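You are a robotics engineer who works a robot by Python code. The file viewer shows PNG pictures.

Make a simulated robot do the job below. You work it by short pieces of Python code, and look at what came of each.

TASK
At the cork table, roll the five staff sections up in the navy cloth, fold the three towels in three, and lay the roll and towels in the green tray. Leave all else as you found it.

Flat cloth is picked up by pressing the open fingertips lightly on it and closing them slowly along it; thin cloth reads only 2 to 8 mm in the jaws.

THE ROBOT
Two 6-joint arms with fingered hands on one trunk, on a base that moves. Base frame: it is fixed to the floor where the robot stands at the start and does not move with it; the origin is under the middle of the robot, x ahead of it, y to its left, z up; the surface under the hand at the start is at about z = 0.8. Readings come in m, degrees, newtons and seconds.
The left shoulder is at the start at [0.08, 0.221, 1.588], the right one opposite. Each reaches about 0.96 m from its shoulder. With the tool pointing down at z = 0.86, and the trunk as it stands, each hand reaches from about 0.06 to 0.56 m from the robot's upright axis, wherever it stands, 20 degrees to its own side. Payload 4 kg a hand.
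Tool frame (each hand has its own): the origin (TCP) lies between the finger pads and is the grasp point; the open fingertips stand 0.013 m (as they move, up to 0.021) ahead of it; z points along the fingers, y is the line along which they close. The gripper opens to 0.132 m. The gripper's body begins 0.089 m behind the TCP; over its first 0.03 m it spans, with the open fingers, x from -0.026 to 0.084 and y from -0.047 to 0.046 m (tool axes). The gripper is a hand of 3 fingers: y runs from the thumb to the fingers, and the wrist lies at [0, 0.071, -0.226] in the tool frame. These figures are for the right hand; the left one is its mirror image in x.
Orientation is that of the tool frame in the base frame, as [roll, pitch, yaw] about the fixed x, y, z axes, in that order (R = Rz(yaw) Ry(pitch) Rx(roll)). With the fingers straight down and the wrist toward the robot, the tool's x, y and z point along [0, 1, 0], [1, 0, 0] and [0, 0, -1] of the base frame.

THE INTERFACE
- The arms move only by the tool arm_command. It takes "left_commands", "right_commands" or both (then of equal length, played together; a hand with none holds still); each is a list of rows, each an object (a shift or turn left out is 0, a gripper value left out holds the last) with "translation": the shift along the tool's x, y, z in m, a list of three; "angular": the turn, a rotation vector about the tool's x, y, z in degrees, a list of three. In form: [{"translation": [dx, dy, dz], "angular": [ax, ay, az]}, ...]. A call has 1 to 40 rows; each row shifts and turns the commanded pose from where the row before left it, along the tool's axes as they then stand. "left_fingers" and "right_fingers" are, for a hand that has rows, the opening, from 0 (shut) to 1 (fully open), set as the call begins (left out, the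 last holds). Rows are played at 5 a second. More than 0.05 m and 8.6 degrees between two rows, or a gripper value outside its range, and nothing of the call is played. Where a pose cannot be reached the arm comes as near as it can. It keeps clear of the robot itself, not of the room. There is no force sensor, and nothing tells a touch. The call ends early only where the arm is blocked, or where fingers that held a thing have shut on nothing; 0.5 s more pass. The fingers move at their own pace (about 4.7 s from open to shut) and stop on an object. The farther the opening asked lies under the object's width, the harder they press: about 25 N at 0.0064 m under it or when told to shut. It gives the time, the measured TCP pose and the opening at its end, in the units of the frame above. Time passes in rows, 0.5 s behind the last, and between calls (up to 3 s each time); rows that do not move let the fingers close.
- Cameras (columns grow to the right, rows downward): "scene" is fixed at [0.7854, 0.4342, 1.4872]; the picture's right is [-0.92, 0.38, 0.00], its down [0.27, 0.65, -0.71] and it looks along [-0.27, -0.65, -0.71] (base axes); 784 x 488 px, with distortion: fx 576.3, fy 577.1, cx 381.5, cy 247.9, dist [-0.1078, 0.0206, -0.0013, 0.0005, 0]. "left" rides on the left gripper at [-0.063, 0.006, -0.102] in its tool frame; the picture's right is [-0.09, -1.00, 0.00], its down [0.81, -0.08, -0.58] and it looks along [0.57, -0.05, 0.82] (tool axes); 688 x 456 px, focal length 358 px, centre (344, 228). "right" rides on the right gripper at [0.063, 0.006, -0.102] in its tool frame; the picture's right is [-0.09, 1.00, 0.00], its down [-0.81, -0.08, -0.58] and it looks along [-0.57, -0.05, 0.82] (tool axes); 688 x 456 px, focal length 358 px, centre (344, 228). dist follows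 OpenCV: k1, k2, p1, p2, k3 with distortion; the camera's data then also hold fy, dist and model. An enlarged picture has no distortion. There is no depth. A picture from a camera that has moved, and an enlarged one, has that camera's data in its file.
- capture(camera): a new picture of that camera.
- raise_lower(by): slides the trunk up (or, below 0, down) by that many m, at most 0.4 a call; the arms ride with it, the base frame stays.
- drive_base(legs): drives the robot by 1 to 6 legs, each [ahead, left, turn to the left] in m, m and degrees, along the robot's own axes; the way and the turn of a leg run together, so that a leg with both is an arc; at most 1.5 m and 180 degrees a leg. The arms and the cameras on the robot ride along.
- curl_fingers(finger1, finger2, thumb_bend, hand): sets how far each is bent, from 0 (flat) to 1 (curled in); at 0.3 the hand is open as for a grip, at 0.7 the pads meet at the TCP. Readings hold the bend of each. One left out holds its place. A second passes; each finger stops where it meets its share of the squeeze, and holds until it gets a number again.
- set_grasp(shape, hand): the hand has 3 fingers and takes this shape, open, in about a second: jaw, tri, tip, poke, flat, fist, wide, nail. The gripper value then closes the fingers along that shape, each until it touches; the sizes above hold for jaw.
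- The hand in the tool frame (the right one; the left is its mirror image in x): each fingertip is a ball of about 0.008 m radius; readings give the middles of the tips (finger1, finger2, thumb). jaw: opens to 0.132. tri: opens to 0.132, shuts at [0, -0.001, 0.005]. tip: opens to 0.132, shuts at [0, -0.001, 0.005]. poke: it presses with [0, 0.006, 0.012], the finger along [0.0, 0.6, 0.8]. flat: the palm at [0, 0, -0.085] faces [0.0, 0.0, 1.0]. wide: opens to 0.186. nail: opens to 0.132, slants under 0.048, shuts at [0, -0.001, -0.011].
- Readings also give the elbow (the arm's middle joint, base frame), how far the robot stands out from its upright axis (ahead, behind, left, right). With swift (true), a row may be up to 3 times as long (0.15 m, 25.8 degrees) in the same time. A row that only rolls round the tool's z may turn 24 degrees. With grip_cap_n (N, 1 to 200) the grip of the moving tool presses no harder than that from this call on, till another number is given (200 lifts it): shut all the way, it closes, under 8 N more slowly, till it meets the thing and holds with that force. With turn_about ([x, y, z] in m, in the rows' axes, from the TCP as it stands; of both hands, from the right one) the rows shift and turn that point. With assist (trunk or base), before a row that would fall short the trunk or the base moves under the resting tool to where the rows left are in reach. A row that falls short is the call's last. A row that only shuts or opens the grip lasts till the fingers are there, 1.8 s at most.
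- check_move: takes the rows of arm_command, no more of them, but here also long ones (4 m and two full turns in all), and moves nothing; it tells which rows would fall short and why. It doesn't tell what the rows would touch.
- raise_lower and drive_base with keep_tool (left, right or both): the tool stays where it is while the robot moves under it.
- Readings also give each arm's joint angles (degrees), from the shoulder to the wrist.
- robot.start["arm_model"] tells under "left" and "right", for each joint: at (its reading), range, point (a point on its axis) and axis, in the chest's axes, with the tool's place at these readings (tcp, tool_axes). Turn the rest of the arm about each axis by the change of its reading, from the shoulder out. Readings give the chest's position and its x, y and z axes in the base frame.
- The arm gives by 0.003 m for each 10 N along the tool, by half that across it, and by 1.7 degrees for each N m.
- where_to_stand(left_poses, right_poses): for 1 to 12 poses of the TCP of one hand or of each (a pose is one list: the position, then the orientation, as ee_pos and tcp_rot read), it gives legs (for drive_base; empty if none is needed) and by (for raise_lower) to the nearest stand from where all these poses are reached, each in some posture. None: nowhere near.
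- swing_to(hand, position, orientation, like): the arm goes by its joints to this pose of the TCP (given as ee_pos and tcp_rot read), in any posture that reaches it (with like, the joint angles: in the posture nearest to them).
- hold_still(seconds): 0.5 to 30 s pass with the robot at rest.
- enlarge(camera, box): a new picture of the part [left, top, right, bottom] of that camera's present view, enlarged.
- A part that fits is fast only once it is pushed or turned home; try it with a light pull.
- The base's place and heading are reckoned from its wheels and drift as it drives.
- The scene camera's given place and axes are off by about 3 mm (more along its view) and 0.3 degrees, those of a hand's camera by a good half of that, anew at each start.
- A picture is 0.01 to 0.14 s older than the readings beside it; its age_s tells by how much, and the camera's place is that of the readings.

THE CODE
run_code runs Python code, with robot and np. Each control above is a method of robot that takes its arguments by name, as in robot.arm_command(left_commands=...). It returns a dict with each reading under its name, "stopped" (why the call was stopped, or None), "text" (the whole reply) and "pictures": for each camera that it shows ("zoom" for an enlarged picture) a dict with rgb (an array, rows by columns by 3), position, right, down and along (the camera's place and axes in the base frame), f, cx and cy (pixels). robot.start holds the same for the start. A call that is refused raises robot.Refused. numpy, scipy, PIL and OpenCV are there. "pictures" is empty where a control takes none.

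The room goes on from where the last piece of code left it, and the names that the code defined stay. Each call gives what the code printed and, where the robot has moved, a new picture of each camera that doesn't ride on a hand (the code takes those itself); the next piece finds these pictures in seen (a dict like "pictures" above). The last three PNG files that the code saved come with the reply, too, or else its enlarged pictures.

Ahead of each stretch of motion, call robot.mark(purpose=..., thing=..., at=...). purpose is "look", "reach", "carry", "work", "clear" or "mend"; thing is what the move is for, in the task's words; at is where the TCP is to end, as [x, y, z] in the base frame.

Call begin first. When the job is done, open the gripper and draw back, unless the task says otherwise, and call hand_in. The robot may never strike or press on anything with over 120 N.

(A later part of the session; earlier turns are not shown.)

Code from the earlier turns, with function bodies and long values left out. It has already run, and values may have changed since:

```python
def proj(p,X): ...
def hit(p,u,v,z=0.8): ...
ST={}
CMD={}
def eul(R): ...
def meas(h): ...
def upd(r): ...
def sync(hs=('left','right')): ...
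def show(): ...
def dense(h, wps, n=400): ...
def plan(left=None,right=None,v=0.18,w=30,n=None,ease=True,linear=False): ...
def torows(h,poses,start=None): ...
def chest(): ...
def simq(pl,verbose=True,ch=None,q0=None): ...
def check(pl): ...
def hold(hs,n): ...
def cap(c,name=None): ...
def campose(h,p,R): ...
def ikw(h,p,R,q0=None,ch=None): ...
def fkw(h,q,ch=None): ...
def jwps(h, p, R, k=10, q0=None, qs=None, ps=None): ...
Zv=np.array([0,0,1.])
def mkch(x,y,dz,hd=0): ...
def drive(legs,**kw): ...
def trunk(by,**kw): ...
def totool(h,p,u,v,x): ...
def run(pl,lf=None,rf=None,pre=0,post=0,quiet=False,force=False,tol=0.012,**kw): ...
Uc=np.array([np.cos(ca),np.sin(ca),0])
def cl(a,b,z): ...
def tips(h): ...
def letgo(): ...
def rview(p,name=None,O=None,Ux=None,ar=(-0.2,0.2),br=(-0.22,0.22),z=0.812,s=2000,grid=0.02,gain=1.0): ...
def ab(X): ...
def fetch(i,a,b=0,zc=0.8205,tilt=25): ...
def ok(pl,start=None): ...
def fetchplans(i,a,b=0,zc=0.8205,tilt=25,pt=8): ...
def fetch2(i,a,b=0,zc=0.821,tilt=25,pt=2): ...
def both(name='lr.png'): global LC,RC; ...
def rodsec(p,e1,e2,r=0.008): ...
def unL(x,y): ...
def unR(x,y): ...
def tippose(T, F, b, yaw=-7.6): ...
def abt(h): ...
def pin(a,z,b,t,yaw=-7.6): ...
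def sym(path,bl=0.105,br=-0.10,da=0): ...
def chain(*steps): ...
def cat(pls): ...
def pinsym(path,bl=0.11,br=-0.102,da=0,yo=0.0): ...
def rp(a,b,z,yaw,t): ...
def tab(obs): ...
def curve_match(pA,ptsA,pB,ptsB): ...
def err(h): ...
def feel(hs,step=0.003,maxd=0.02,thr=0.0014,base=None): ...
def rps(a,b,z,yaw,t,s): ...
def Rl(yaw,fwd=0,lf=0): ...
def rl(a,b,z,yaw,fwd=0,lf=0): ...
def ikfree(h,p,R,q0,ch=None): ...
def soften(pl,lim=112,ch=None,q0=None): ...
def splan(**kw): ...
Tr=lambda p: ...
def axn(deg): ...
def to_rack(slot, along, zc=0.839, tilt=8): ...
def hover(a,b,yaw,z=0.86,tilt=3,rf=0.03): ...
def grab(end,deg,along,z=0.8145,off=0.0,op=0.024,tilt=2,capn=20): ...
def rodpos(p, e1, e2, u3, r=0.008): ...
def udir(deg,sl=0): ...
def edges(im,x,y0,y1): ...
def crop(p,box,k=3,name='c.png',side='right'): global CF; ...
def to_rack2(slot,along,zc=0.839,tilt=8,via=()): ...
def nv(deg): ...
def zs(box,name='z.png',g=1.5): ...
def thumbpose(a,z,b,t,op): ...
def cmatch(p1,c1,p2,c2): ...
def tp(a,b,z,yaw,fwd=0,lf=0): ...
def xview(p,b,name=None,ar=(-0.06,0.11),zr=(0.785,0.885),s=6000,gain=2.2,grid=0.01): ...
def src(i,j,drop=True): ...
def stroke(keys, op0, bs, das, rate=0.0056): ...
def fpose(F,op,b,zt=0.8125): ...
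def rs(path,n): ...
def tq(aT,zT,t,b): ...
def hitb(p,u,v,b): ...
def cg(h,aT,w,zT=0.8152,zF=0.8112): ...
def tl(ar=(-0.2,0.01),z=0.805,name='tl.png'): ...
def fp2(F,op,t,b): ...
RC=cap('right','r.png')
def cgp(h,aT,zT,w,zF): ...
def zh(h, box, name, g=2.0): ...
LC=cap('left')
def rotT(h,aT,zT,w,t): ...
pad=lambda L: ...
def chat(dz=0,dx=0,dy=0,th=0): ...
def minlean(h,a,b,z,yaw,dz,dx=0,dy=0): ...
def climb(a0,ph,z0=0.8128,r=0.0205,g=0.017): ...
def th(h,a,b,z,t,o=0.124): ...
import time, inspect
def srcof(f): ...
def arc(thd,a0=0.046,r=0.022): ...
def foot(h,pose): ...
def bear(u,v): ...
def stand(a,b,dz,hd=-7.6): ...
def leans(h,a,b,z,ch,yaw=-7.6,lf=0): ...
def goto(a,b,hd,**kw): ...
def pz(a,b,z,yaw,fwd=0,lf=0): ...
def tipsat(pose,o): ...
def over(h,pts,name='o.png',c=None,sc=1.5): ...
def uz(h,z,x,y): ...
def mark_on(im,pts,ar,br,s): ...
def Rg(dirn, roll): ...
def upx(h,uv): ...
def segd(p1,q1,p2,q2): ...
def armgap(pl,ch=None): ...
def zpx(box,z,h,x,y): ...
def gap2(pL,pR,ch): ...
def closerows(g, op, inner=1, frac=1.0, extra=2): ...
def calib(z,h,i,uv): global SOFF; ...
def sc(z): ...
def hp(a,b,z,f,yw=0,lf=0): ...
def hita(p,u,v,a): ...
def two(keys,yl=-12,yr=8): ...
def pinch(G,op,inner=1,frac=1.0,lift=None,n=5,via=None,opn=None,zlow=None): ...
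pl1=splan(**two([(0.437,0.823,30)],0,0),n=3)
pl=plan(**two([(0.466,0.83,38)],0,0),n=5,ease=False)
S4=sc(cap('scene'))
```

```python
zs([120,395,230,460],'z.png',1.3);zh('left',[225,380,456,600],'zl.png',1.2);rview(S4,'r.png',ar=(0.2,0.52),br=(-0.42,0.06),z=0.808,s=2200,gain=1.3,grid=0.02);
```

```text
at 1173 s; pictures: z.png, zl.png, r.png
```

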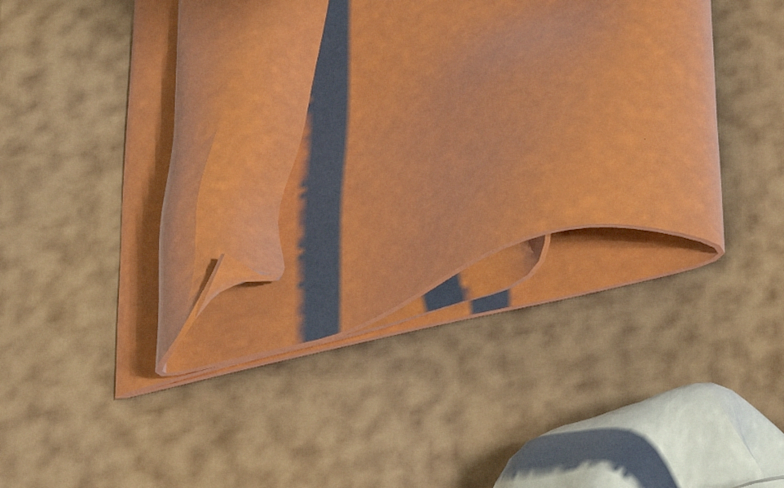

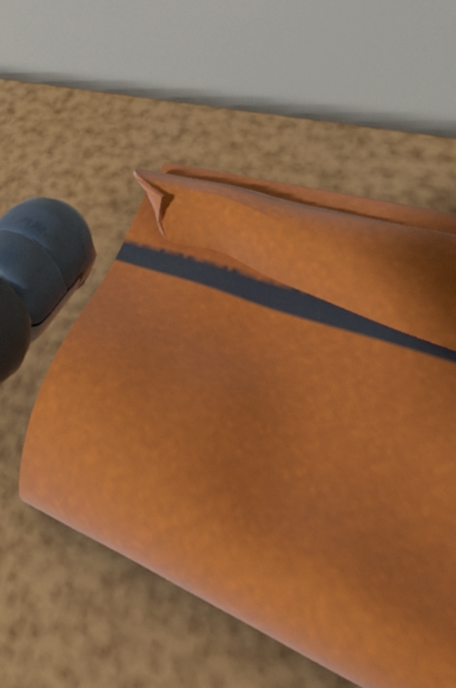

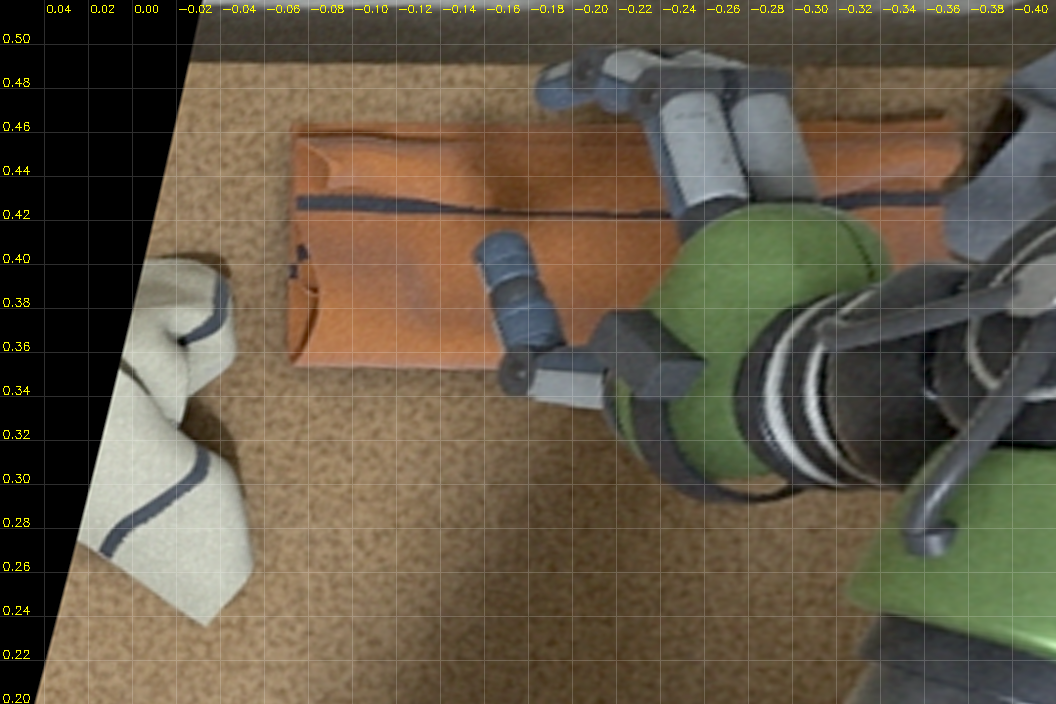

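```python
L0,R0_=LC,RC
BL,BR=-0.098,-0.338
robot.mark(purpose='mend',thing='orange towel',at=cl(0.435,-0.22,0.82).round(3).tolist())
pl=splan(**two([(0.425,0.862,24)],0,0),v=0.1);print(ok(pl))
run(pl,0.03,0.03,post=1)
both('a.png');ZL=zh('left',[230,290,456,520],'zl.png',1.2);ZR=zh('right',[456,290,700,520],'zr.png',1.2)
```

```text
OK
t 1175.0 stopped None base [0.2238, 0.0465, -7.4] chest z 1.4307
  left [0.905 0.007 0.867] [155.4, -0.2, 82.4] w 0.0298 q [-16.4, 37.2, 0.0, 50.7, 4.2, -102.5, 16.8] err [-0.6  0.7  0.7]
  right [ 0.874 -0.232  0.867] [155.9, 0.1, 82.2] w 0.0293 q [-3.3, 32.5, 0.0, 58.7, 0.9, -106.9, 3.7] err [-0.2 -0.3  0. ]
at 1175 s; pictures: scene, a.png, zl.png, zr.png
```

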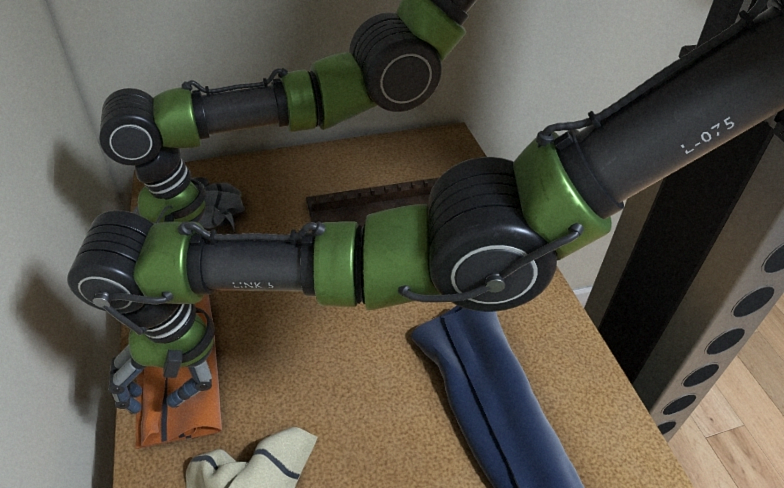

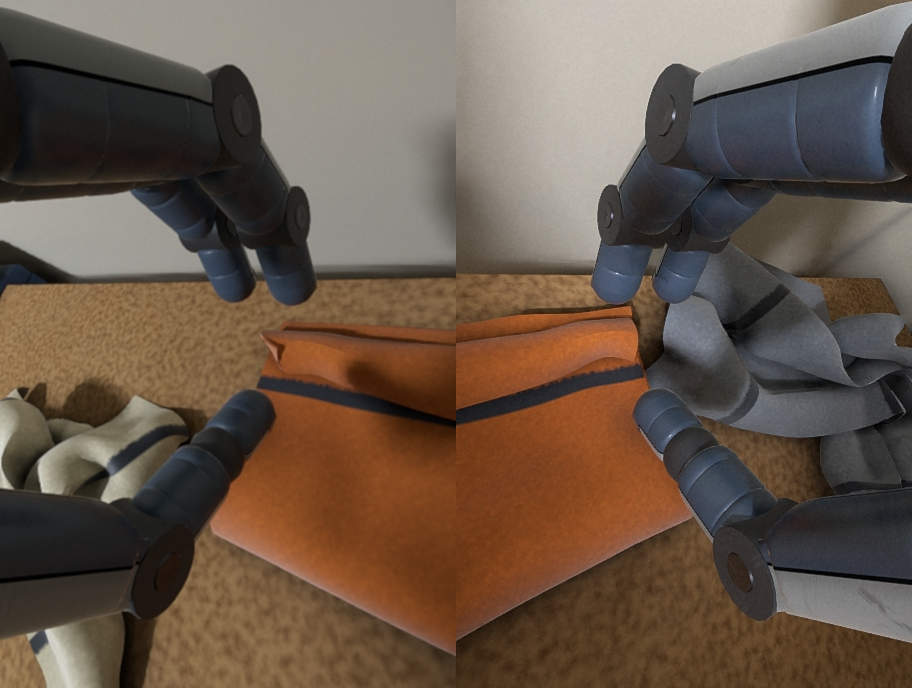

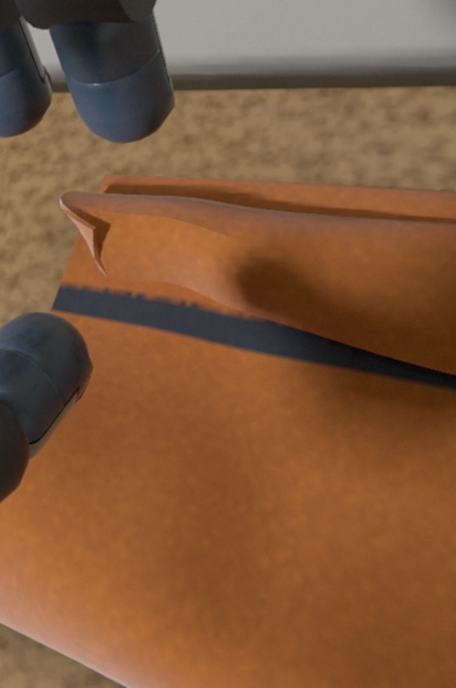

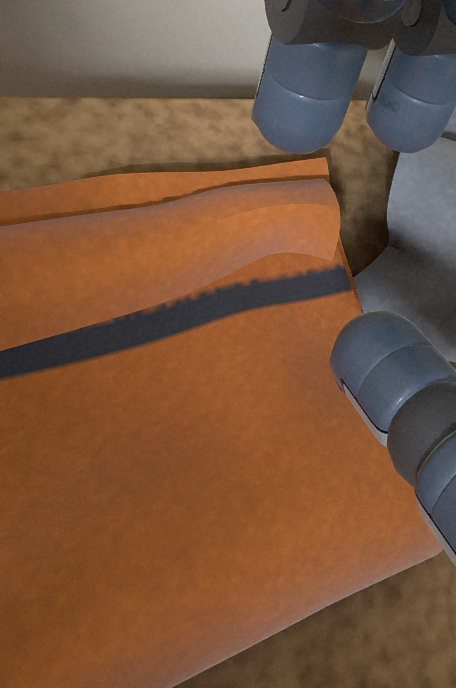

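```python
print('L tip',tab([(ZL,*uz('left',ZL,105,275)),(L0,*unL(307,431))]),'L corner',tab([(ZL,*uz('left',ZL,60,200)),(L0,*unL(293,404))]),'L far fold',tab([(ZL,*uz('left',ZL,106,177)),(L0,*unL(308,402))]),'stripe',tab([(ZL,*uz('left',ZL,55,297)),(L0,*unL(288,442))]))
print('R corner',tab([(ZR,*uz('right',ZR,333,260)),(R0_,*unR(604,430))]),'R far',tab([(ZR,*uz('right',ZR,327,158)),(R0_,*unR(597,388))]),'R stripe',tab([(ZR,*uz('right',ZR,349,278)),(R0_,*unR(612,437))]))
for z in(0.812,0.82):
    print(z,[ab(hit(ZL,*uz('left',ZL,*p),z)).round(3).tolist() for p in[(180,278),(240,312),(330,340)]],[ab(hit(ZR,*uz('right',ZR,*p),z)).round(3).tolist() for p in[(285,254),(215,288),(100,320)]])
```

```text
L tip (array([ 0.43 , -0.086,  0.819]), np.float64(0.0012)) L corner (array([ 0.447, -0.07 ,  0.819]), np.float64(0.0002)) L far fold (array([ 0.466, -0.067,  0.793]), np.float64(0.0006)) stripe (array([ 0.423, -0.075,  0.815]), np.float64(0.0003))
R corner (array([ 0.438, -0.359,  0.805]), np.float64(0.0003)) R far (array([ 0.466, -0.363,  0.811]), np.float64(0.0007)) R stripe (array([ 0.432, -0.363,  0.804]), np.float64(0.0004))
0.812 [[0.434, -0.102, 0.812], [0.428, -0.117, 0.812], [0.425, -0.135, 0.812]] [[0.439, -0.343, 0.812], [0.433, -0.324, 0.812], [0.43, -0.299, 0.812]]
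0.82 [[0.431, -0.105, 0.82], [0.426, -0.119, 0.82], [0.423, -0.136, 0.82]] [[0.436, -0.34, 0.82], [0.431, -0.321, 0.82], [0.428, -0.298, 0.82]]
at 1175 s; pictures: none, as the robot has not moved
```

```python
G=dict(left=hp(0.438,-0.103,0.8235,26),right=hp(0.442,-0.338,0.8235,26))
pl=plan(**{h:[g] for h,g in G.items()},n=4);print(ok(pl));run(pl,quiet=True);print(abt('left'),abt('right'))
rows={h:[(G[h][0]-Zv*0.006*min(1,k/5)+Uc*0.001*min(1,k/5),G[h][1]) for k in range(1,9)] for h in G}
run(rows,0,0,quiet=True,grip_cap_n=22)
run(splan(**{h:[(CMD[h][0]+Zv*0.035-Uc*0.015,CMD[h][1])] for h in G},n=4))
print(ST['left_fingertips'],ST['right_fingertips']);both('a.png');zs([120,380,250,460],'z.png',1.3);
```

```text
OK
[[0.4581, -0.1146, 0.8344], [0.4588, -0.0903, 0.8354], [0.4159, -0.1023, 0.8149]] [[0.4626, -0.3261, 0.8336], [0.4618, -0.3507, 0.8322], [0.4209, -0.3379, 0.8139]]
t 1181.0 stopped None base [0.2238, 0.0464, -7.4] chest z 1.4307
  left [0.903 0.002 0.859] [153.7, -0.3, 82.4] w 0.0 q [-17.1, 36.0, 0.0, 51.1, 3.8, -100.1, 17.3] err [-0.6  1.3  1.6]
  right [ 0.877 -0.232  0.856] [154.2, 0.1, 82.2] w 0.0 q [-3.3, 31.9, 0.0, 57.8, 0.8, -103.6, 3.7] err [ 0.1  0.  -0.8]
[[-0.012, 0.0036, 0.0048], [0.0127, 0.0031, 0.0053], [0.0003, -0.0044, 0.0031]] [[0.0121, 0.0038, 0.0064], [-0.0121, 0.0036, 0.0065], [0.0001, -0.0036, 0.004]]
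at 1182 s; pictures: scene, a.png, z.png
```

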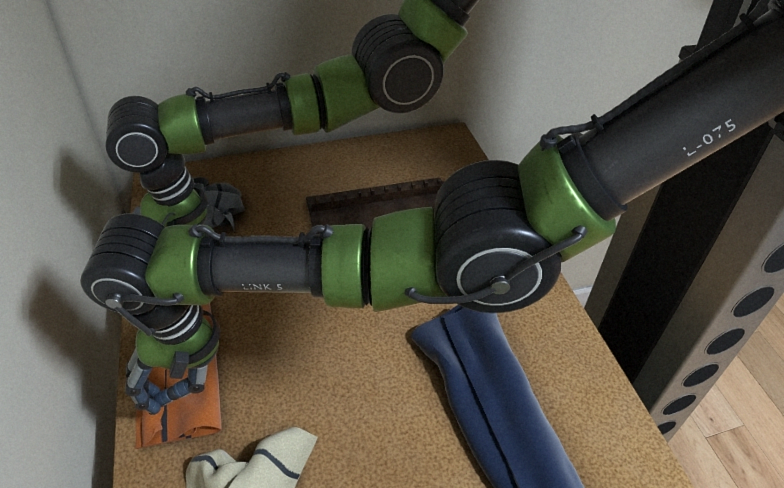

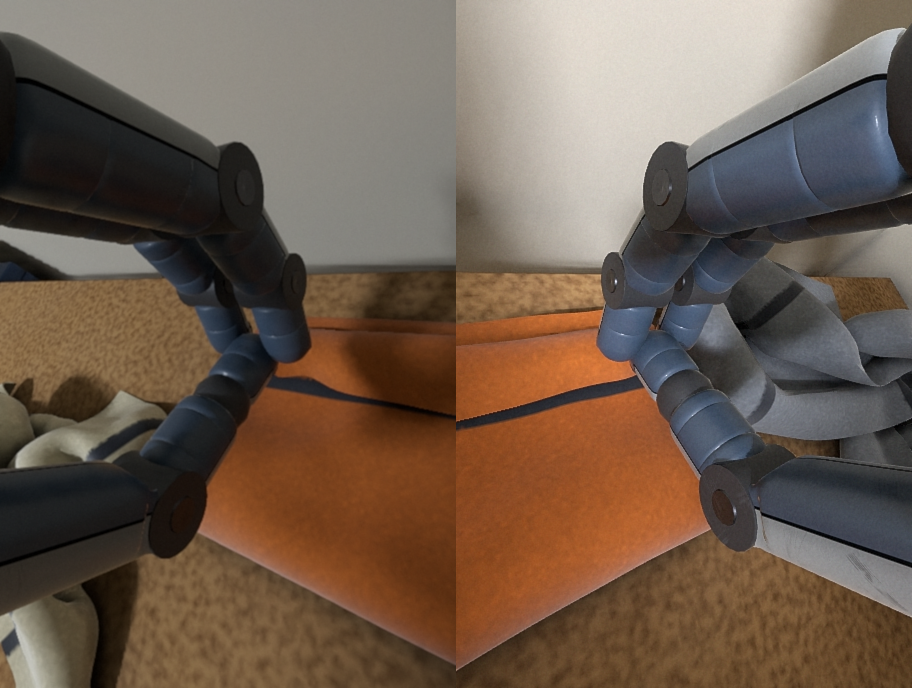

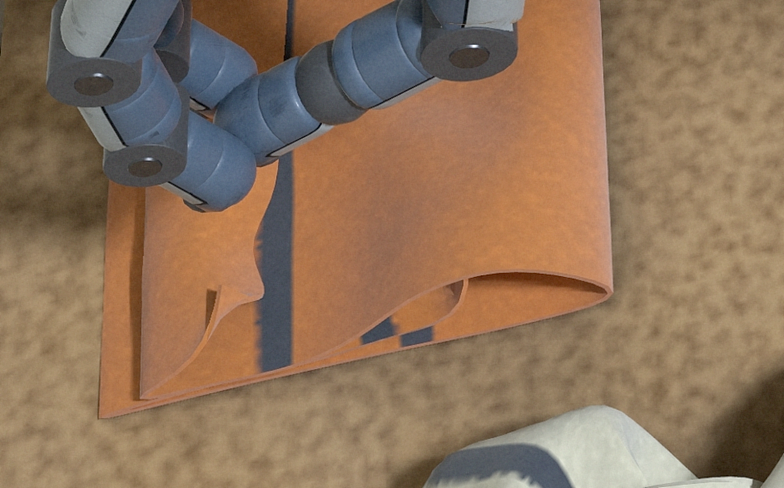

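```python
for a_,dz in[(-0.258,-0.2),(-0.21,-0.128),(-0.21,-0.17),(-0.21,-0.21),(-0.2,-0.15)]:
    ch=stand(a_,-0.18,dz)
    print(a_,dz,{a:(leans('left',a,-0.1,0.816,ch),leans('right',a,-0.338,0.816,ch)) for a in(0.435,0.26,0.225)},leans('left',0.34,-0.1,0.88,ch),leans('right',0.34,-0.338,0.88,ch))
```

```text
-0.258 -0.2 {0.435: ((16, 88), (12, 88)), 0.26: ((32, 88), (36, 88)), 0.225: ((36, 88), (36, 88))} (40, 88) (40, 88)
-0.21 -0.128 {0.435: ((12, 88), (8, 88)), 0.26: ((24, 88), (24, 88)), 0.225: ((24, 88), (24, 88))} (32, 88) (32, 88)
-0.21 -0.17 {0.435: ((8, 88), (4, 88)), 0.26: ((28, 88), (32, 88)), 0.225: ((28, 88), (32, 88))} (40, 88) (40, 88)
-0.21 -0.21 {0.435: ((28, 88), (28, 88)), 0.26: ((36, 88), (36, 88)), 0.225: ((36, 88), (36, 88))} (44, 88) (44, 88)
-0.2 -0.15 {0.435: ((8, 88), (4, 88)), 0.26: ((28, 88), (28, 88)), 0.225: ((28, 88), (28, 88))} (36, 88) (36, 88)
at 1182 s; pictures: none, as the robot has not moved
```

```python
goto(-0.21,-0.175,-7.6,keep_tool='both');trunk(-0.03,keep_tool='both')
print(leans('left',0.43,-0.103,0.816,chest()),leans('right',0.43,-0.335,0.816,chest()))
both('a.png');ZL=zh('left',[230,290,456,520],'zl.png',1.2);ZR=zh('right',[456,290,700,520],'zr.png',1.2)
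Zt=zs([130,385,200,430],'z2.png',1.3);print(proj(Zt,tips('left')).round())
```

```text
leg [ 0.048 -0.027 -0.2  ]
t 1184.7 stopped None base [0.2636, 0.0096, -7.7] chest z 1.4307
  left [0.904 0.002 0.858] [153.7, -0.3, 82.2] w 0.0 q [-15.6, 24.9, 0.0, 69.3, 3.6, -107.3, 16.3] err [0. 0. 0.]
  right [ 0.878 -0.233  0.856] [154.1, 0.1, 82.5] w 0.0 q [-6.8, 23.4, 0.0, 71.3, 1.6, -108.6, 6.9] err [0. 0. 0.]
took 3.7 [-0.214 -0.179  0.   ]
t 1185.9 stopped None base [0.2636, 0.0096, -7.7] chest z 1.4009
  left [0.904 0.002 0.859] [153.7, -0.2, 82.2] w 0.0 q [-15.6, 24.9, 0.0, 74.3, 3.7, -112.3, 16.7] err [0. 0. 0.]
  right [ 0.878 -0.233  0.857] [154.1, 0.1, 82.5] w 0.0 q [-6.8, 23.5, 0.0, 76.3, 1.7, -113.6, 7.1] err [0. 0. 0.]
(8, 88) (4, 88)
[[301. 154.]
 [297. 322.]
 [371. 227.]]
at 1186 s; pictures: scene, zl.png, zr.png, z2.png
```

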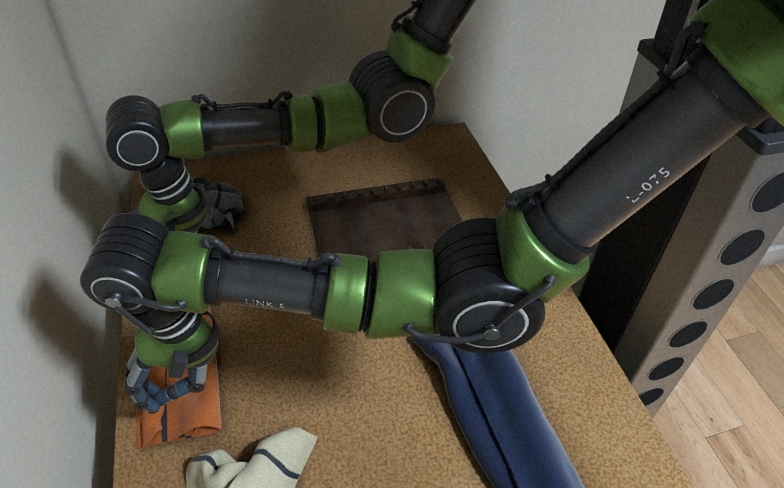

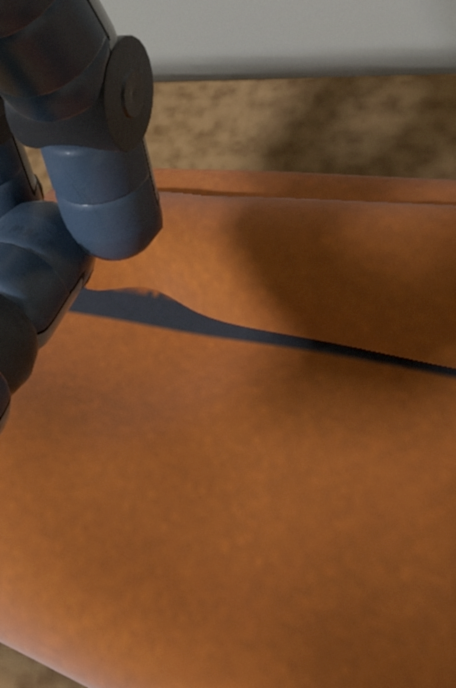

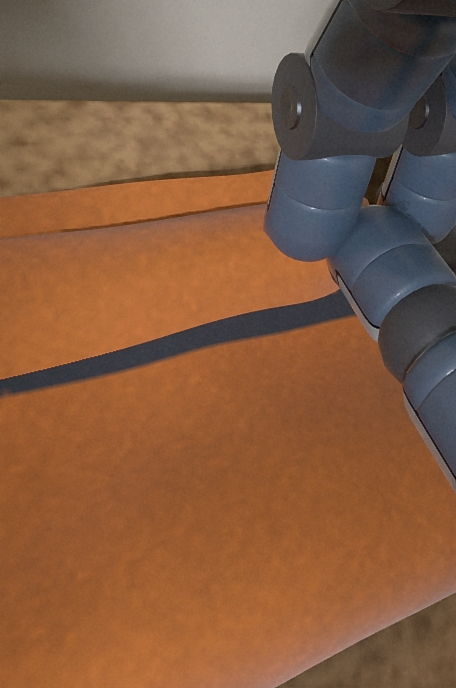

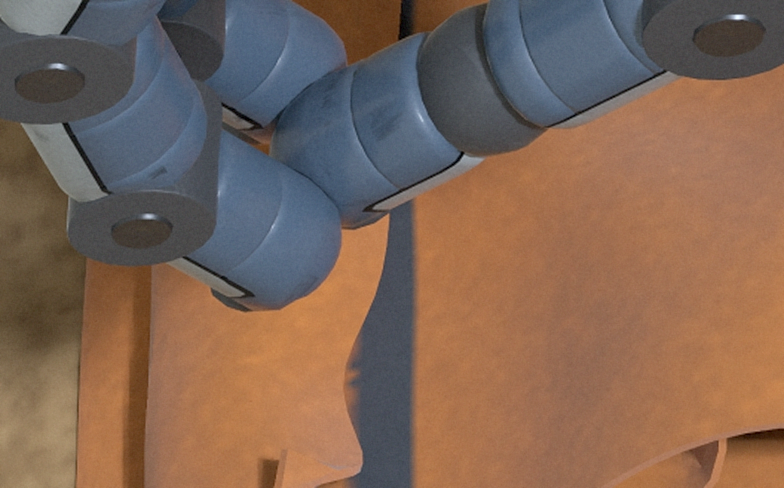

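```python
calib(Zt,'left',1,(275,240));calib(Zt,'left',2,(337,150))
z=0.809
print([ab(hit(ZL,*uz('left',ZL,*p),z)).round(3).tolist() for p in[(150,289),(210,319),(300,338),(200,196),(300,200),(300,172)]])
print([ab(hit(ZR,*uz('right',ZR,*p),z)).round(3).tolist() for p in[(340,291),(250,312),(150,342),(250,207),(150,224),(250,173)]])
```

```text
scene offset (a,b) -0.0028 0.0119
scene offset (a,b) -0.0041 0.0119
[[0.429, -0.103, 0.809], [0.425, -0.118, 0.809], [0.424, -0.135, 0.809], [0.453, -0.109, 0.809], [0.454, -0.13, 0.809], [0.46, -0.129, 0.809]]
[[0.432, -0.352, 0.809], [0.43, -0.328, 0.809], [0.427, -0.306, 0.809], [0.456, -0.335, 0.809], [0.454, -0.311, 0.809], [0.466, -0.337, 0.809]]
at 1186 s; pictures: none, as the robot has not moved
```

```python
G=dict(left=hp(0.4265,-0.112,0.8112,8),right=hp(0.432,-0.335,0.8112,7))
via={h:[(G[h][0]+Zv*0.018,Rl(-7.6,14))] for h in G}
pinch(G,0.018,-1,1.0,lift=Zv*0.035-Uc*0.012,n=6,opn=0.018,via=via)
both('a.png');zs([120,380,250,460],'z.png',1.3);
```

```text
left [[0.4436, -0.1247, 0.8154], [0.4456, -0.1004, 0.8142], [0.4093, -0.1121, 0.8114]] [ 0.001 -0.     0.002]
right [[0.4437, -0.322, 0.8135], [0.4431, -0.3465, 0.8129], [0.4183, -0.3343, 0.8128]] [ 0.  0. -0.]
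Traceback (most recent call last):
  File "code72", line 3, in ikfree
    try: return ikw(h,p,R,q0,ch)
                ~~~^^^^^^^^^^^^^
  File "code7", line 3, in ikw
    return ik(h,A.T@(np.array(p)-c),A.T@R,ST[h+'_joint angles'] if q0 is None else q0,150)
  File "code4", line 21, in ik
    p,Rt,pts,axs=fk(h,q,True)
                 ~~^^^^^^^^^^
  File "code4", line 14, in fk
    t=R@ti+t;R=R@Ri
             ^
<run_path>.BrokenOff: this piece has run for an hour
at 1190 s; pictures: scene
```

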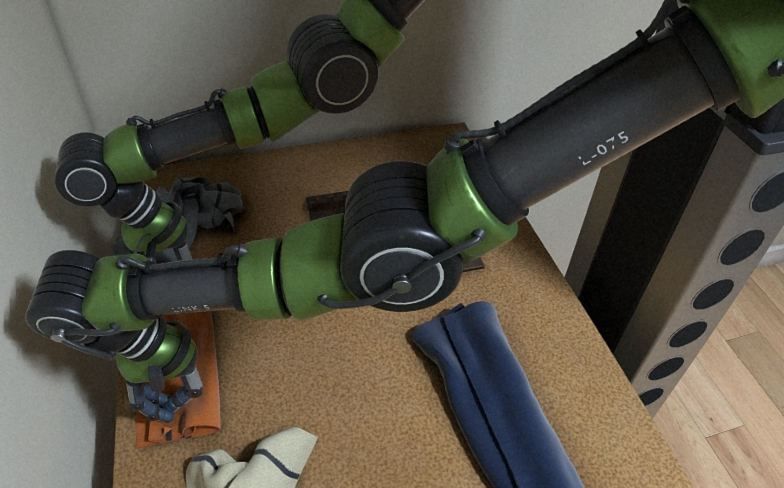

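```python
def splan(**kw):
    n=kw.pop('n',None);lim=kw.pop('lim',112);t0=time.time()
    for k in range(8):
        pl=soften(plan(n=n,**kw),lim=lim)
        if all(np.linalg.norm(r['angular'])<8.5 for h in pl for r in torows(h,pl[h])): return pl
        n=len(next(iter(pl.values())))+1+k
        if time.time()-t0>60: break
    raise RuntimeError('splan: no smooth plan')
show();print(ST['left_fingertips'],ST['right_fingertips'])
both('a.png')
for z in(0.816,0.825,0.835,0.85,0.87):print(z,leans('left',0.415,-0.112,z,chest()),leans('right',0.42,-0.335,z,chest()))
```

```text
t 1189.7 stopped None base [0.2636, 0.0096, -7.7] chest z 1.401
  left [ 0.899 -0.008  0.817] [171.9, 0.1, 82.3] w 0.0 q [-14.6, 41.2, 0.0, 39.6, 8.3, -111.5, 15.6] err [ 0.9 -0.6  0.3]
  right [ 0.875 -0.229  0.818] [172.9, 0.0, 82.4] w 0.0 q [-6.3, 39.4, 0.0, 43.0, 3.6, -114.9, 6.7] err [ 1.4 -0.3  1.8]
[[-0.0119, 0.0018, 0.0057], [0.0112, 0.0022, 0.0049], [-0.0003, -0.0007, 0.0022]] [[0.0118, 0.0017, 0.0055], [-0.0118, 0.0007, 0.0047], [-0.0002, -0.0024, 0.0036]]
0.816 (4, 88) (4, 88)
0.825 (4, 88) (0, 88)
0.835 (20, 88) (24, 88)
0.85 (24, 88) (28, 88)
0.87 (28, 88) (32, 88)
at 1192 s; pictures: a.png
```

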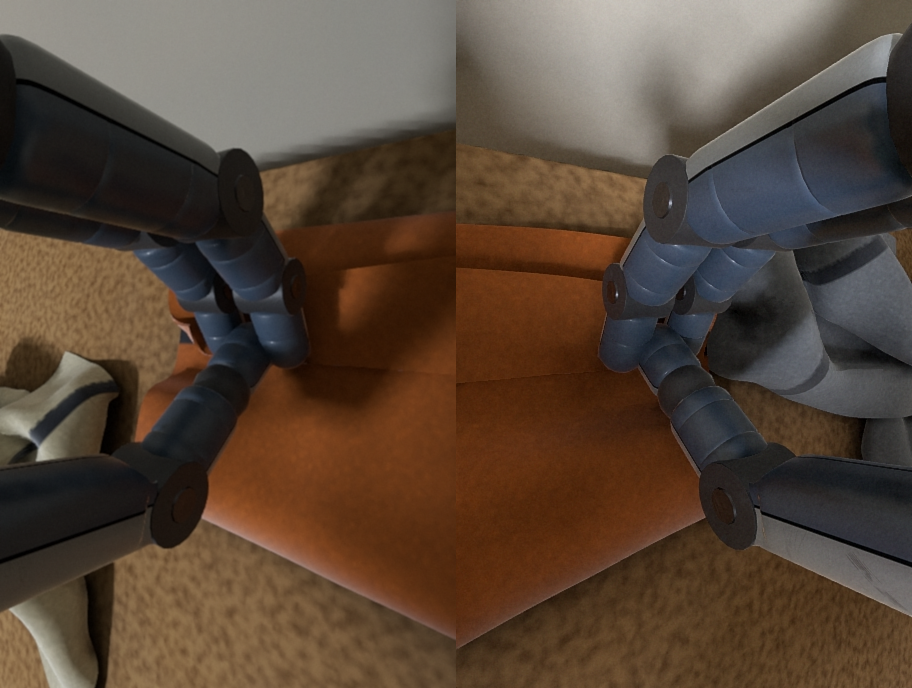

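```python
trunk(0.035);print(ST['left_fingertips'],ST['right_fingertips'])
both('a.png');zs([120,380,250,460],'z.png',1.3);
```

```text
time_s: 1194.7
left_ee_pos: [0.8983, -0.0075, 0.8167]
left_tcp_rot: [172.0, 0.1, 82.3]
left_width: 0.0
left_shape: jaw
left_bend: [0.73, 0.73, 0.7]
left_fingertips: [[-0.0127, 0.0023, 0.0039], [0.0115, 0.0015, 0.0048], [-0.0003, -0.0007, 0.0022]]
left_joint angles: [-14.6, 41.0, 0.0, 40.2, 8.3, -111.9, 15.6]
left_elbow: [0.626, 0.115, 1.142]
right_ee_pos: [0.8759, -0.2291, 0.818]
right_tcp_rot: [172.8, 0.0, 82.5]
right_width: 0.0
right_shape: jaw
right_bend: [0.73, 0.73, 0.7]
right_fingertips: [
t 1194.7 stopped the held thing left the tool; the commanded pose is now the measured one base [0.2636, 0.0096, -7.7] chest z 1.4006
  left [ 0.898 -0.007  0.817] [172.0, 0.1, 82.3] w 0.0 q [-14.6, 41.0, 0.0, 40.2, 8.3, -111.9, 15.6] err [0. 0. 0.]
  right [ 0.876 -0.229  0.818] [172.8, 0.0, 82.5] w 0.0 q [-6.3, 39.4, 0.0, 43.1, 3.6, -115.0, 6.7] err [0. 0. 0.]
[[-0.0127, 0.0023, 0.0039], [0.0115, 0.0015, 0.0048], [-0.0003, -0.0007, 0.0022]] [[0.0109, -0.0001, 0.0045], [-0.0113, -0.0004, 0.0034], [0.0007, -0.0012, 0.0013]]
at 1195 s; pictures: scene, a.png, z.png
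```

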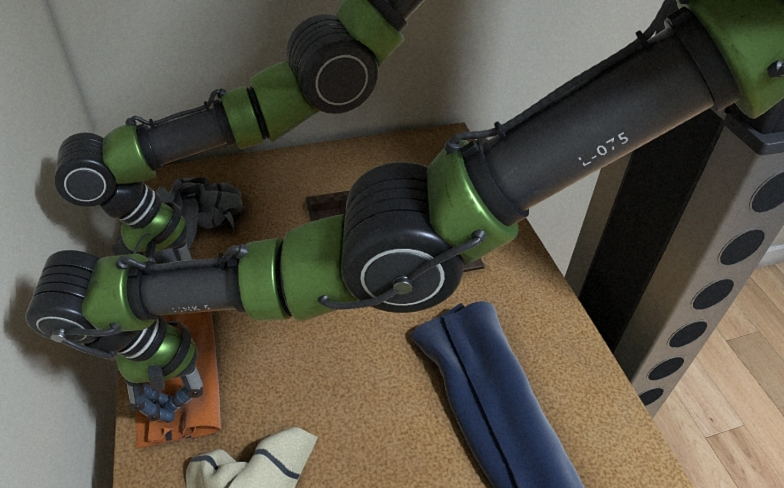

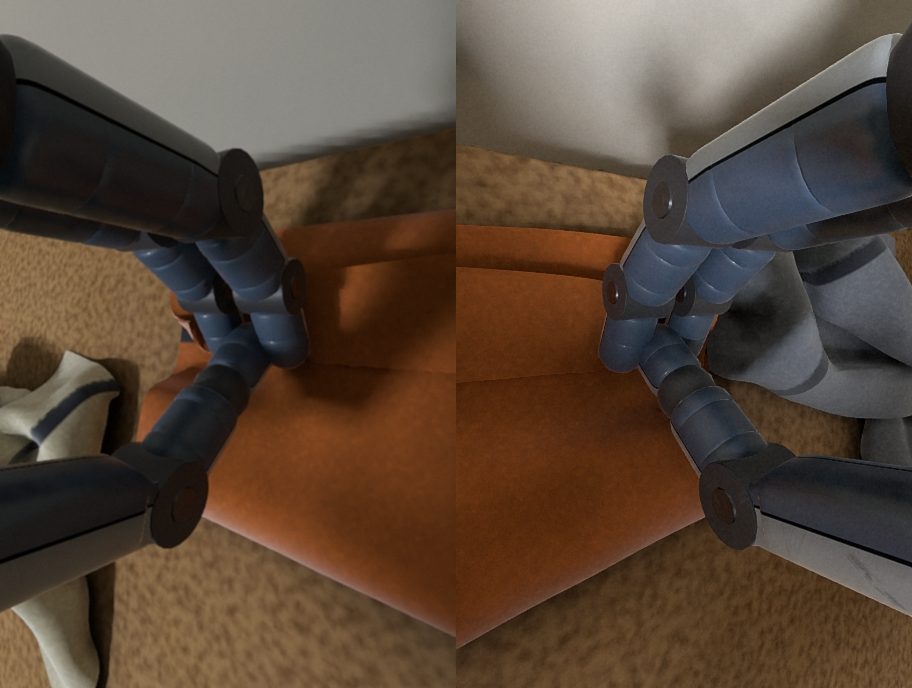

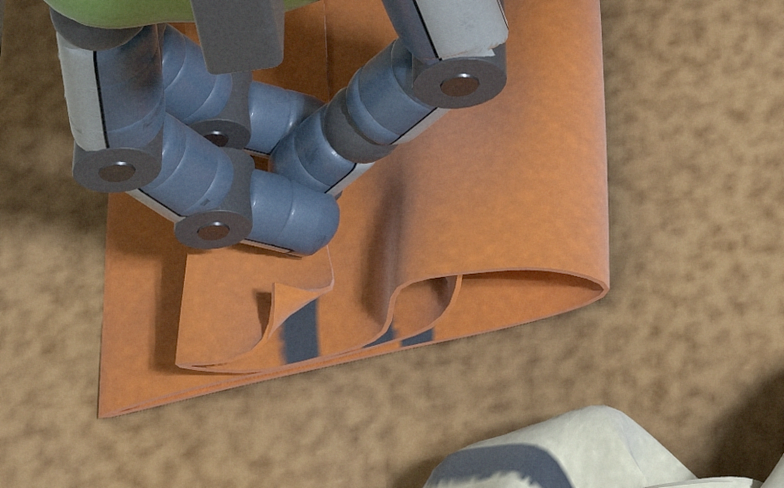

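```python
print([ab(hit(LC,*unL(*p),0.807)).round(3).tolist() for p in[(320,365),(400,371),(340,267),(400,260)]],[ab(hit(RC,*unR(*p),0.807)).round(3).tolist() for p in[(590,370),(520,375),(590,276),(520,270)]])
G=dict(left=hp(0.4215,-0.112,0.8115,8),right=hp(0.4265,-0.335,0.8112,8))
pl={h:[(CMD[h][0]+Zv*0.005,CMD[h][1])]+[(G[h][0]+Zv*0.008,G[h][1])]*5+[(G[h][0]+Zv*0.003,G[h][1]),G[h]] for h in G}
print(ok(pl));run(pl,0.024,0.024,quiet=True);print(abt('left'),abt('right'),ST['left_width'],ST['right_width'])
```

```text
[[0.414, -0.134, 0.807], [0.415, -0.158, 0.807], [0.446, -0.136, 0.807], [0.448, -0.154, 0.807]] [[0.419, -0.313, 0.807], [0.42, -0.292, 0.807], [0.45, -0.317, 0.807], [0.452, -0.296, 0.807]]
OK
[[0.4419, -0.1239, 0.8167], [0.442, -0.0997, 0.8148], [0.4009, -0.1124, 0.811]] [[0.4464, -0.3233, 0.8165], [0.4453, -0.3468, 0.816], [0.4058, -0.3346, 0.8121]] 0.0239 0.0241
at 1200 s; pictures: scene
```

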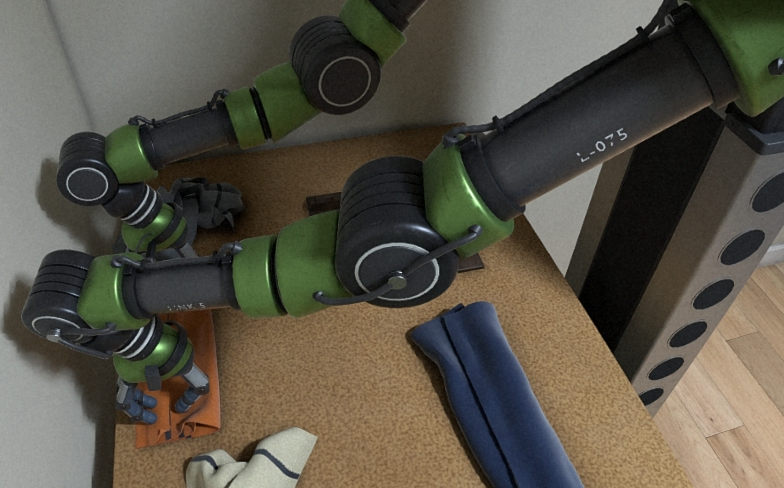

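```python
rows={h:[(G[h][0]-Zv*0.002,G[h][1])]*8 for h in G}
run(rows,0,0,quiet=True,grip_cap_n=22);print(ST['left_fingertips'],ST['right_fingertips'])
BL,BR=-0.112,-0.335
W=dict(left=[hp(0.419,BL,0.818,15),hp(0.41,BL,0.845,30)],right=[hp(0.423,BR,0.818,15),hp(0.412,BR,0.845,30)])
pl=plan(**W,n=6);print(ok(pl));run(pl)
both('a.png');zs([120,380,250,460],'z.png',1.3);
```

```text
[[-0.0118, -0.0018, 0.002], [0.0129, -0.0032, 0.0021], [0.0004, -0.0063, 0.0003]] [[0.0121, -0.0028, 0.0024], [-0.0124, -0.0027, 0.0019], [-0.0001, -0.0085, 0.0005]]
OK
STOPPED stopped in row 6 (right hand): the held thing left the tool; the commanded pose is now the measured one
time_s: 1204.7
left_ee_pos: [0.889, -0.0063, 0.8485]
left_tcp_rot: [150.0, 0.2, 82.3]
left_width: 0.0
left_shape: jaw
left_bend: [0.72, 0.72, 0.72]
left_fingertips: [[-0.0115, 0.0015, 0.0038], [0.0119, 0.0024, 0.0044], [0.0006, -0.0051, 0.0035]]
left_joint angles: [-17.4, 20.6, 0.0, 78.7, 3.3, -108.6, 18.2]
left_elbow: [0.524, 0.148, 1.063]
right_ee_pos: [0.8602, -0.2275, 0.8493]
right_tcp_rot: [150.1, -0.3, 82.5]
right_width: 0.0
right_shape: jaw
right_bend: [0.72, 0.72, 0.7]
right_fingertips: [[0.0119, 0.0036, 0.0049], [-0.0113, 0.0034, 0.0055], [-0.0001, -0.0048, 0.0043]]
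right_joint angles
t 1204.7 stopped stopped in row 6 (right hand): the held thing left the tool; the commanded pose is now the measured one base [0.2636, 0.0096, -7.7] chest z 1.4007
  left [ 0.889 -0.006  0.849] [150.0, 0.2, 82.3] w 0.0 q [-17.4, 20.6, 0.0, 78.7, 3.3, -108.6, 18.2] err [0. 0. 0.]
  right [ 0.86  -0.228  0.849] [150.1, -0.3, 82.5] w 0.0 q [-7.4, 17.8, 0.0, 83.0, 1.6, -110.6, 7.6] err [0. 0. 0.]
at 1205 s; pictures: scene, a.png, z.png
```

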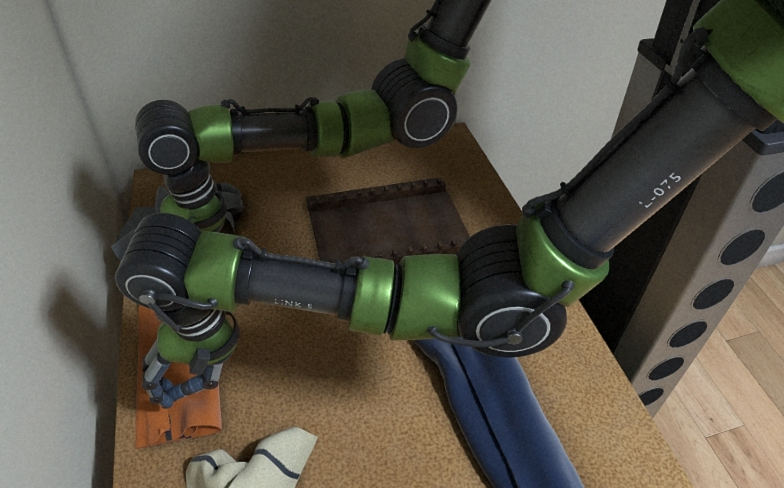

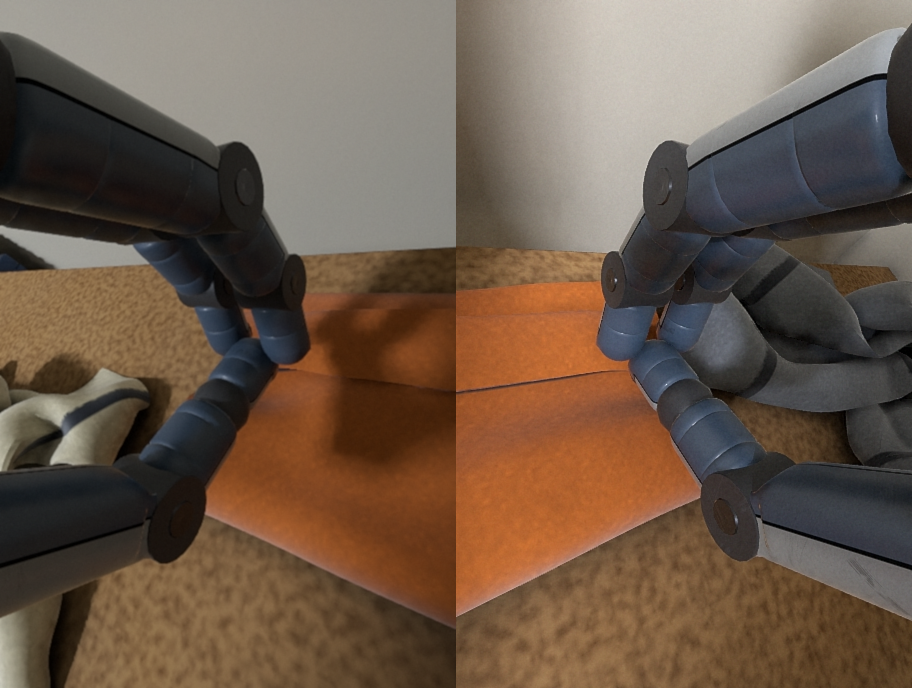

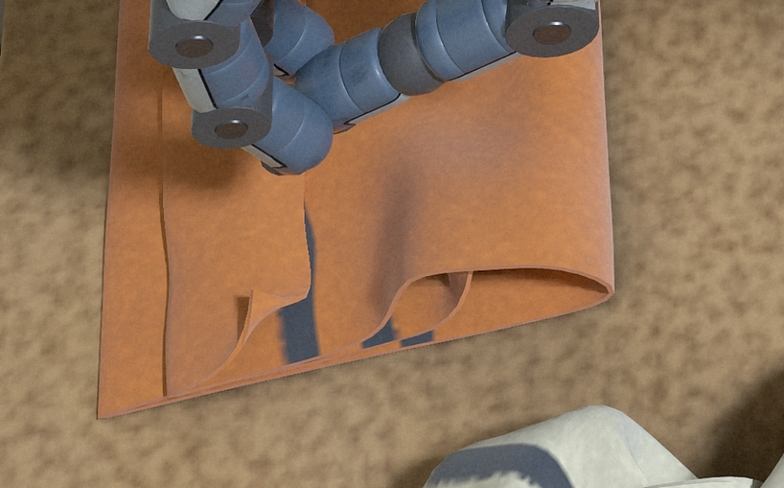

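```python
BL,BR=-0.112,-0.322
robot.mark(purpose='mend',thing='orange towel',at=cl(0.352,-0.22,0.814).round(3).tolist())
pl=plan(**two([(0.385,0.84,32),(0.381,0.815,30),(0.372,0.8128,30),(0.354,0.8125,30),(0.352,0.825,32),(0.365,0.845,34)],0,0),v=0.06);print(ok(pl))
run(pl);both('a.png');S4=sc(cap('scene'));zs([120,380,250,460],'z.png',1.3);rview(S4,'r.png',ar=(0.28,0.52),br=(-0.42,0.0),z=0.806,s=2200,gain=1.3,grid=0.02);
```

```text
OK
t 1208.0 stopped None base [0.2636, 0.0096, -7.7] chest z 1.4007
  left [0.843 0.    0.85 ] [146.1, 0.0, 82.3] w 0.0 q [-19.8, 11.4, 0.0, 91.1, 2.1, -108.2, 20.4] err [-0.4  0.   1. ]
  right [ 0.816 -0.208  0.85 ] [146.2, 0.1, 82.5] w 0.0 q [-10.4, 8.6, 0.0, 94.8, 1.0, -109.4, 10.5] err [-0.2  0.4  0.8]
at 1208 s; pictures: scene, a.png, z.png, r.png
```

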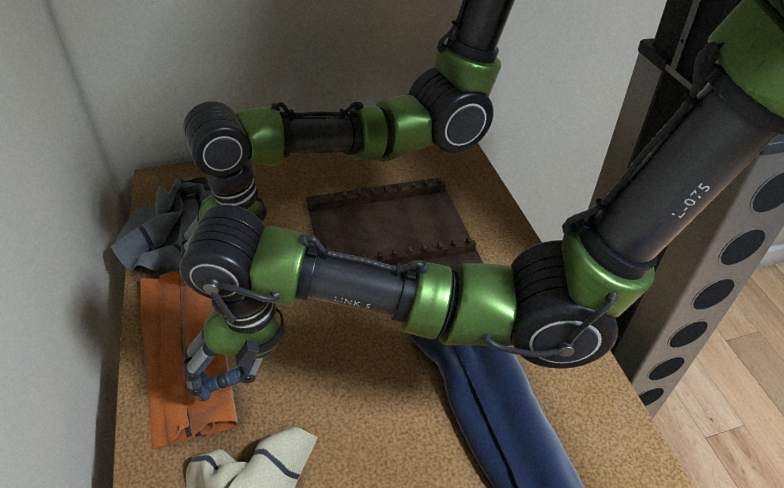

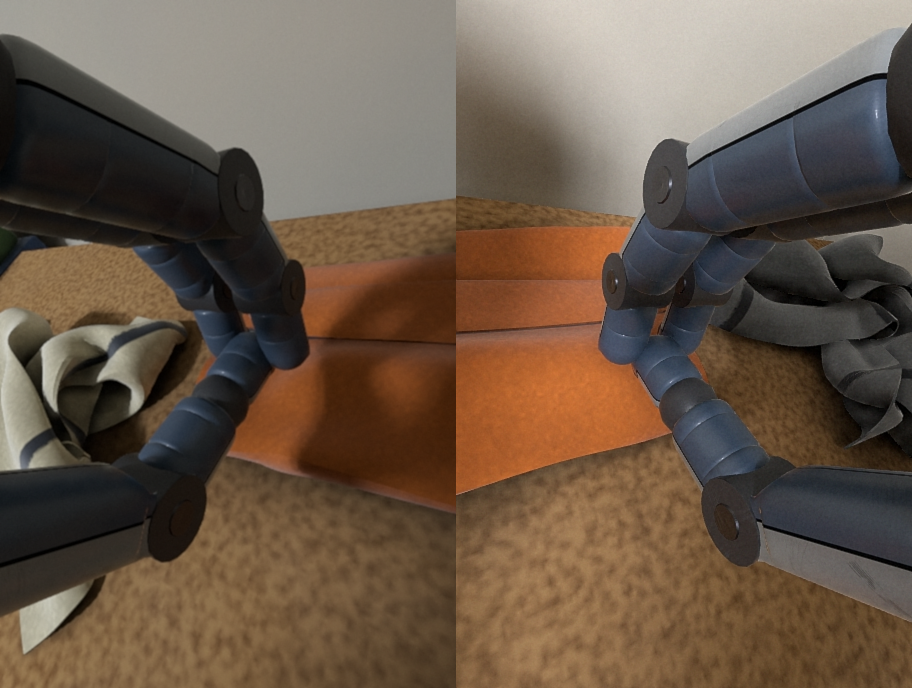

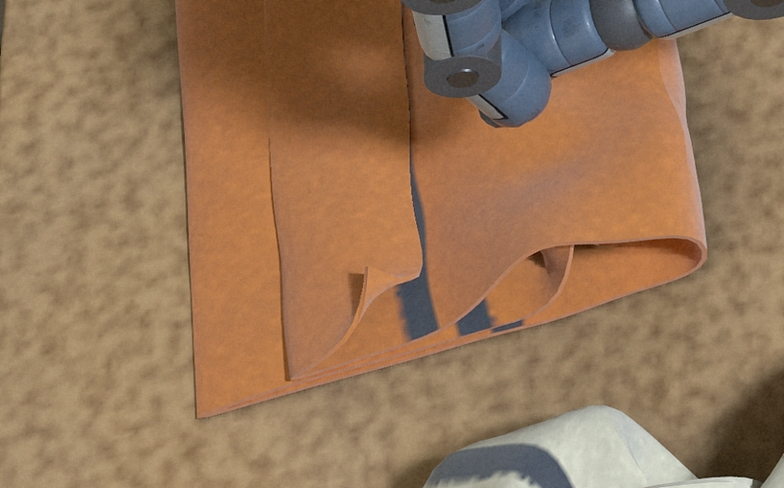

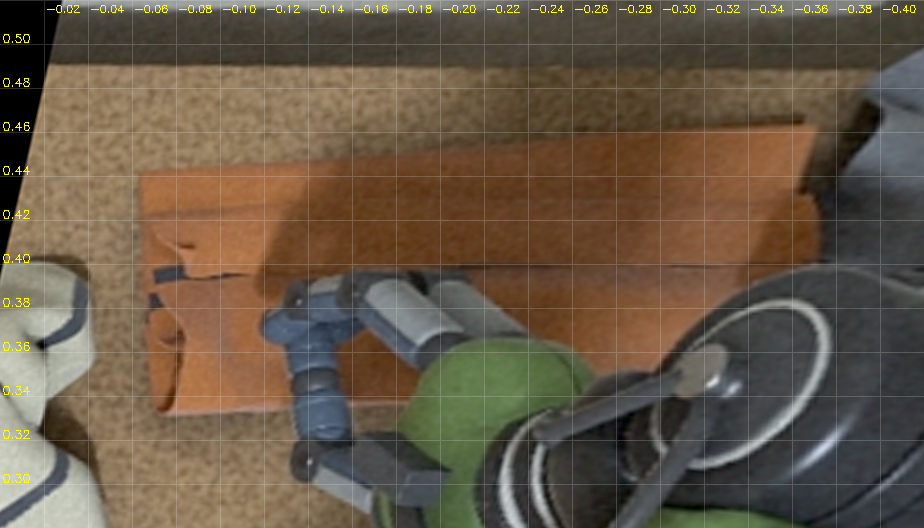

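```python
robot.mark(purpose='reach',thing='white towel',at=cl(0.25,-0.04,0.82).round(3).tolist())
trunk(0.12)
gL=rl(0.27,0.03,0.985,-7.6,36,-18);gR=rl(0.24,-0.20,0.97,-7.6,36,10)
pl=splan(left=[gL],right=[gR],v=0.16);print(ok(pl),armgap(pl))
run(pl,0.085,0.034)
both('a.png');LW0=LC;zh('left',[60,230,456,560],'zw.png',1.0);S4=sc(cap('scene'))
```

```text
t 1210.0 stopped None base [0.2636, 0.0096, -7.7] chest z 1.5208
  left [0.843 0.001 0.969] [146.2, 0.0, 82.3] w 0.0 q [-19.7, 11.4, 0.0, 90.9, 2.1, -108.0, 20.3] err [0. 0. 0.]
  right [ 0.816 -0.207  0.969] [146.2, 0.2, 82.5] w 0.0 q [-10.5, 8.5, 0.0, 94.6, 1.0, -109.1, 10.6] err [0. 0. 0.]
OK 0.213
t 1211.9 stopped None base [0.2636, 0.0096, -7.7] chest z 1.5206
  left [0.771 0.152 0.985] [141.6, 14.4, 71.4] w 0.0861 q [9.9, -6.6, 0.0, 112.2, 13.9, -111.7, -16.5] err [-0.3 -0.5  0.1]
  right [ 0.712 -0.071  0.971] [143.2, -8.0, 88.1] w 0.0348 q [-28.2, -6.0, 0.0, 110.3, 8.8, -104.1, 24.3] err [ 0.9 -0.3  0.5]
at 1212 s; pictures: scene, a.png, zw.png
```

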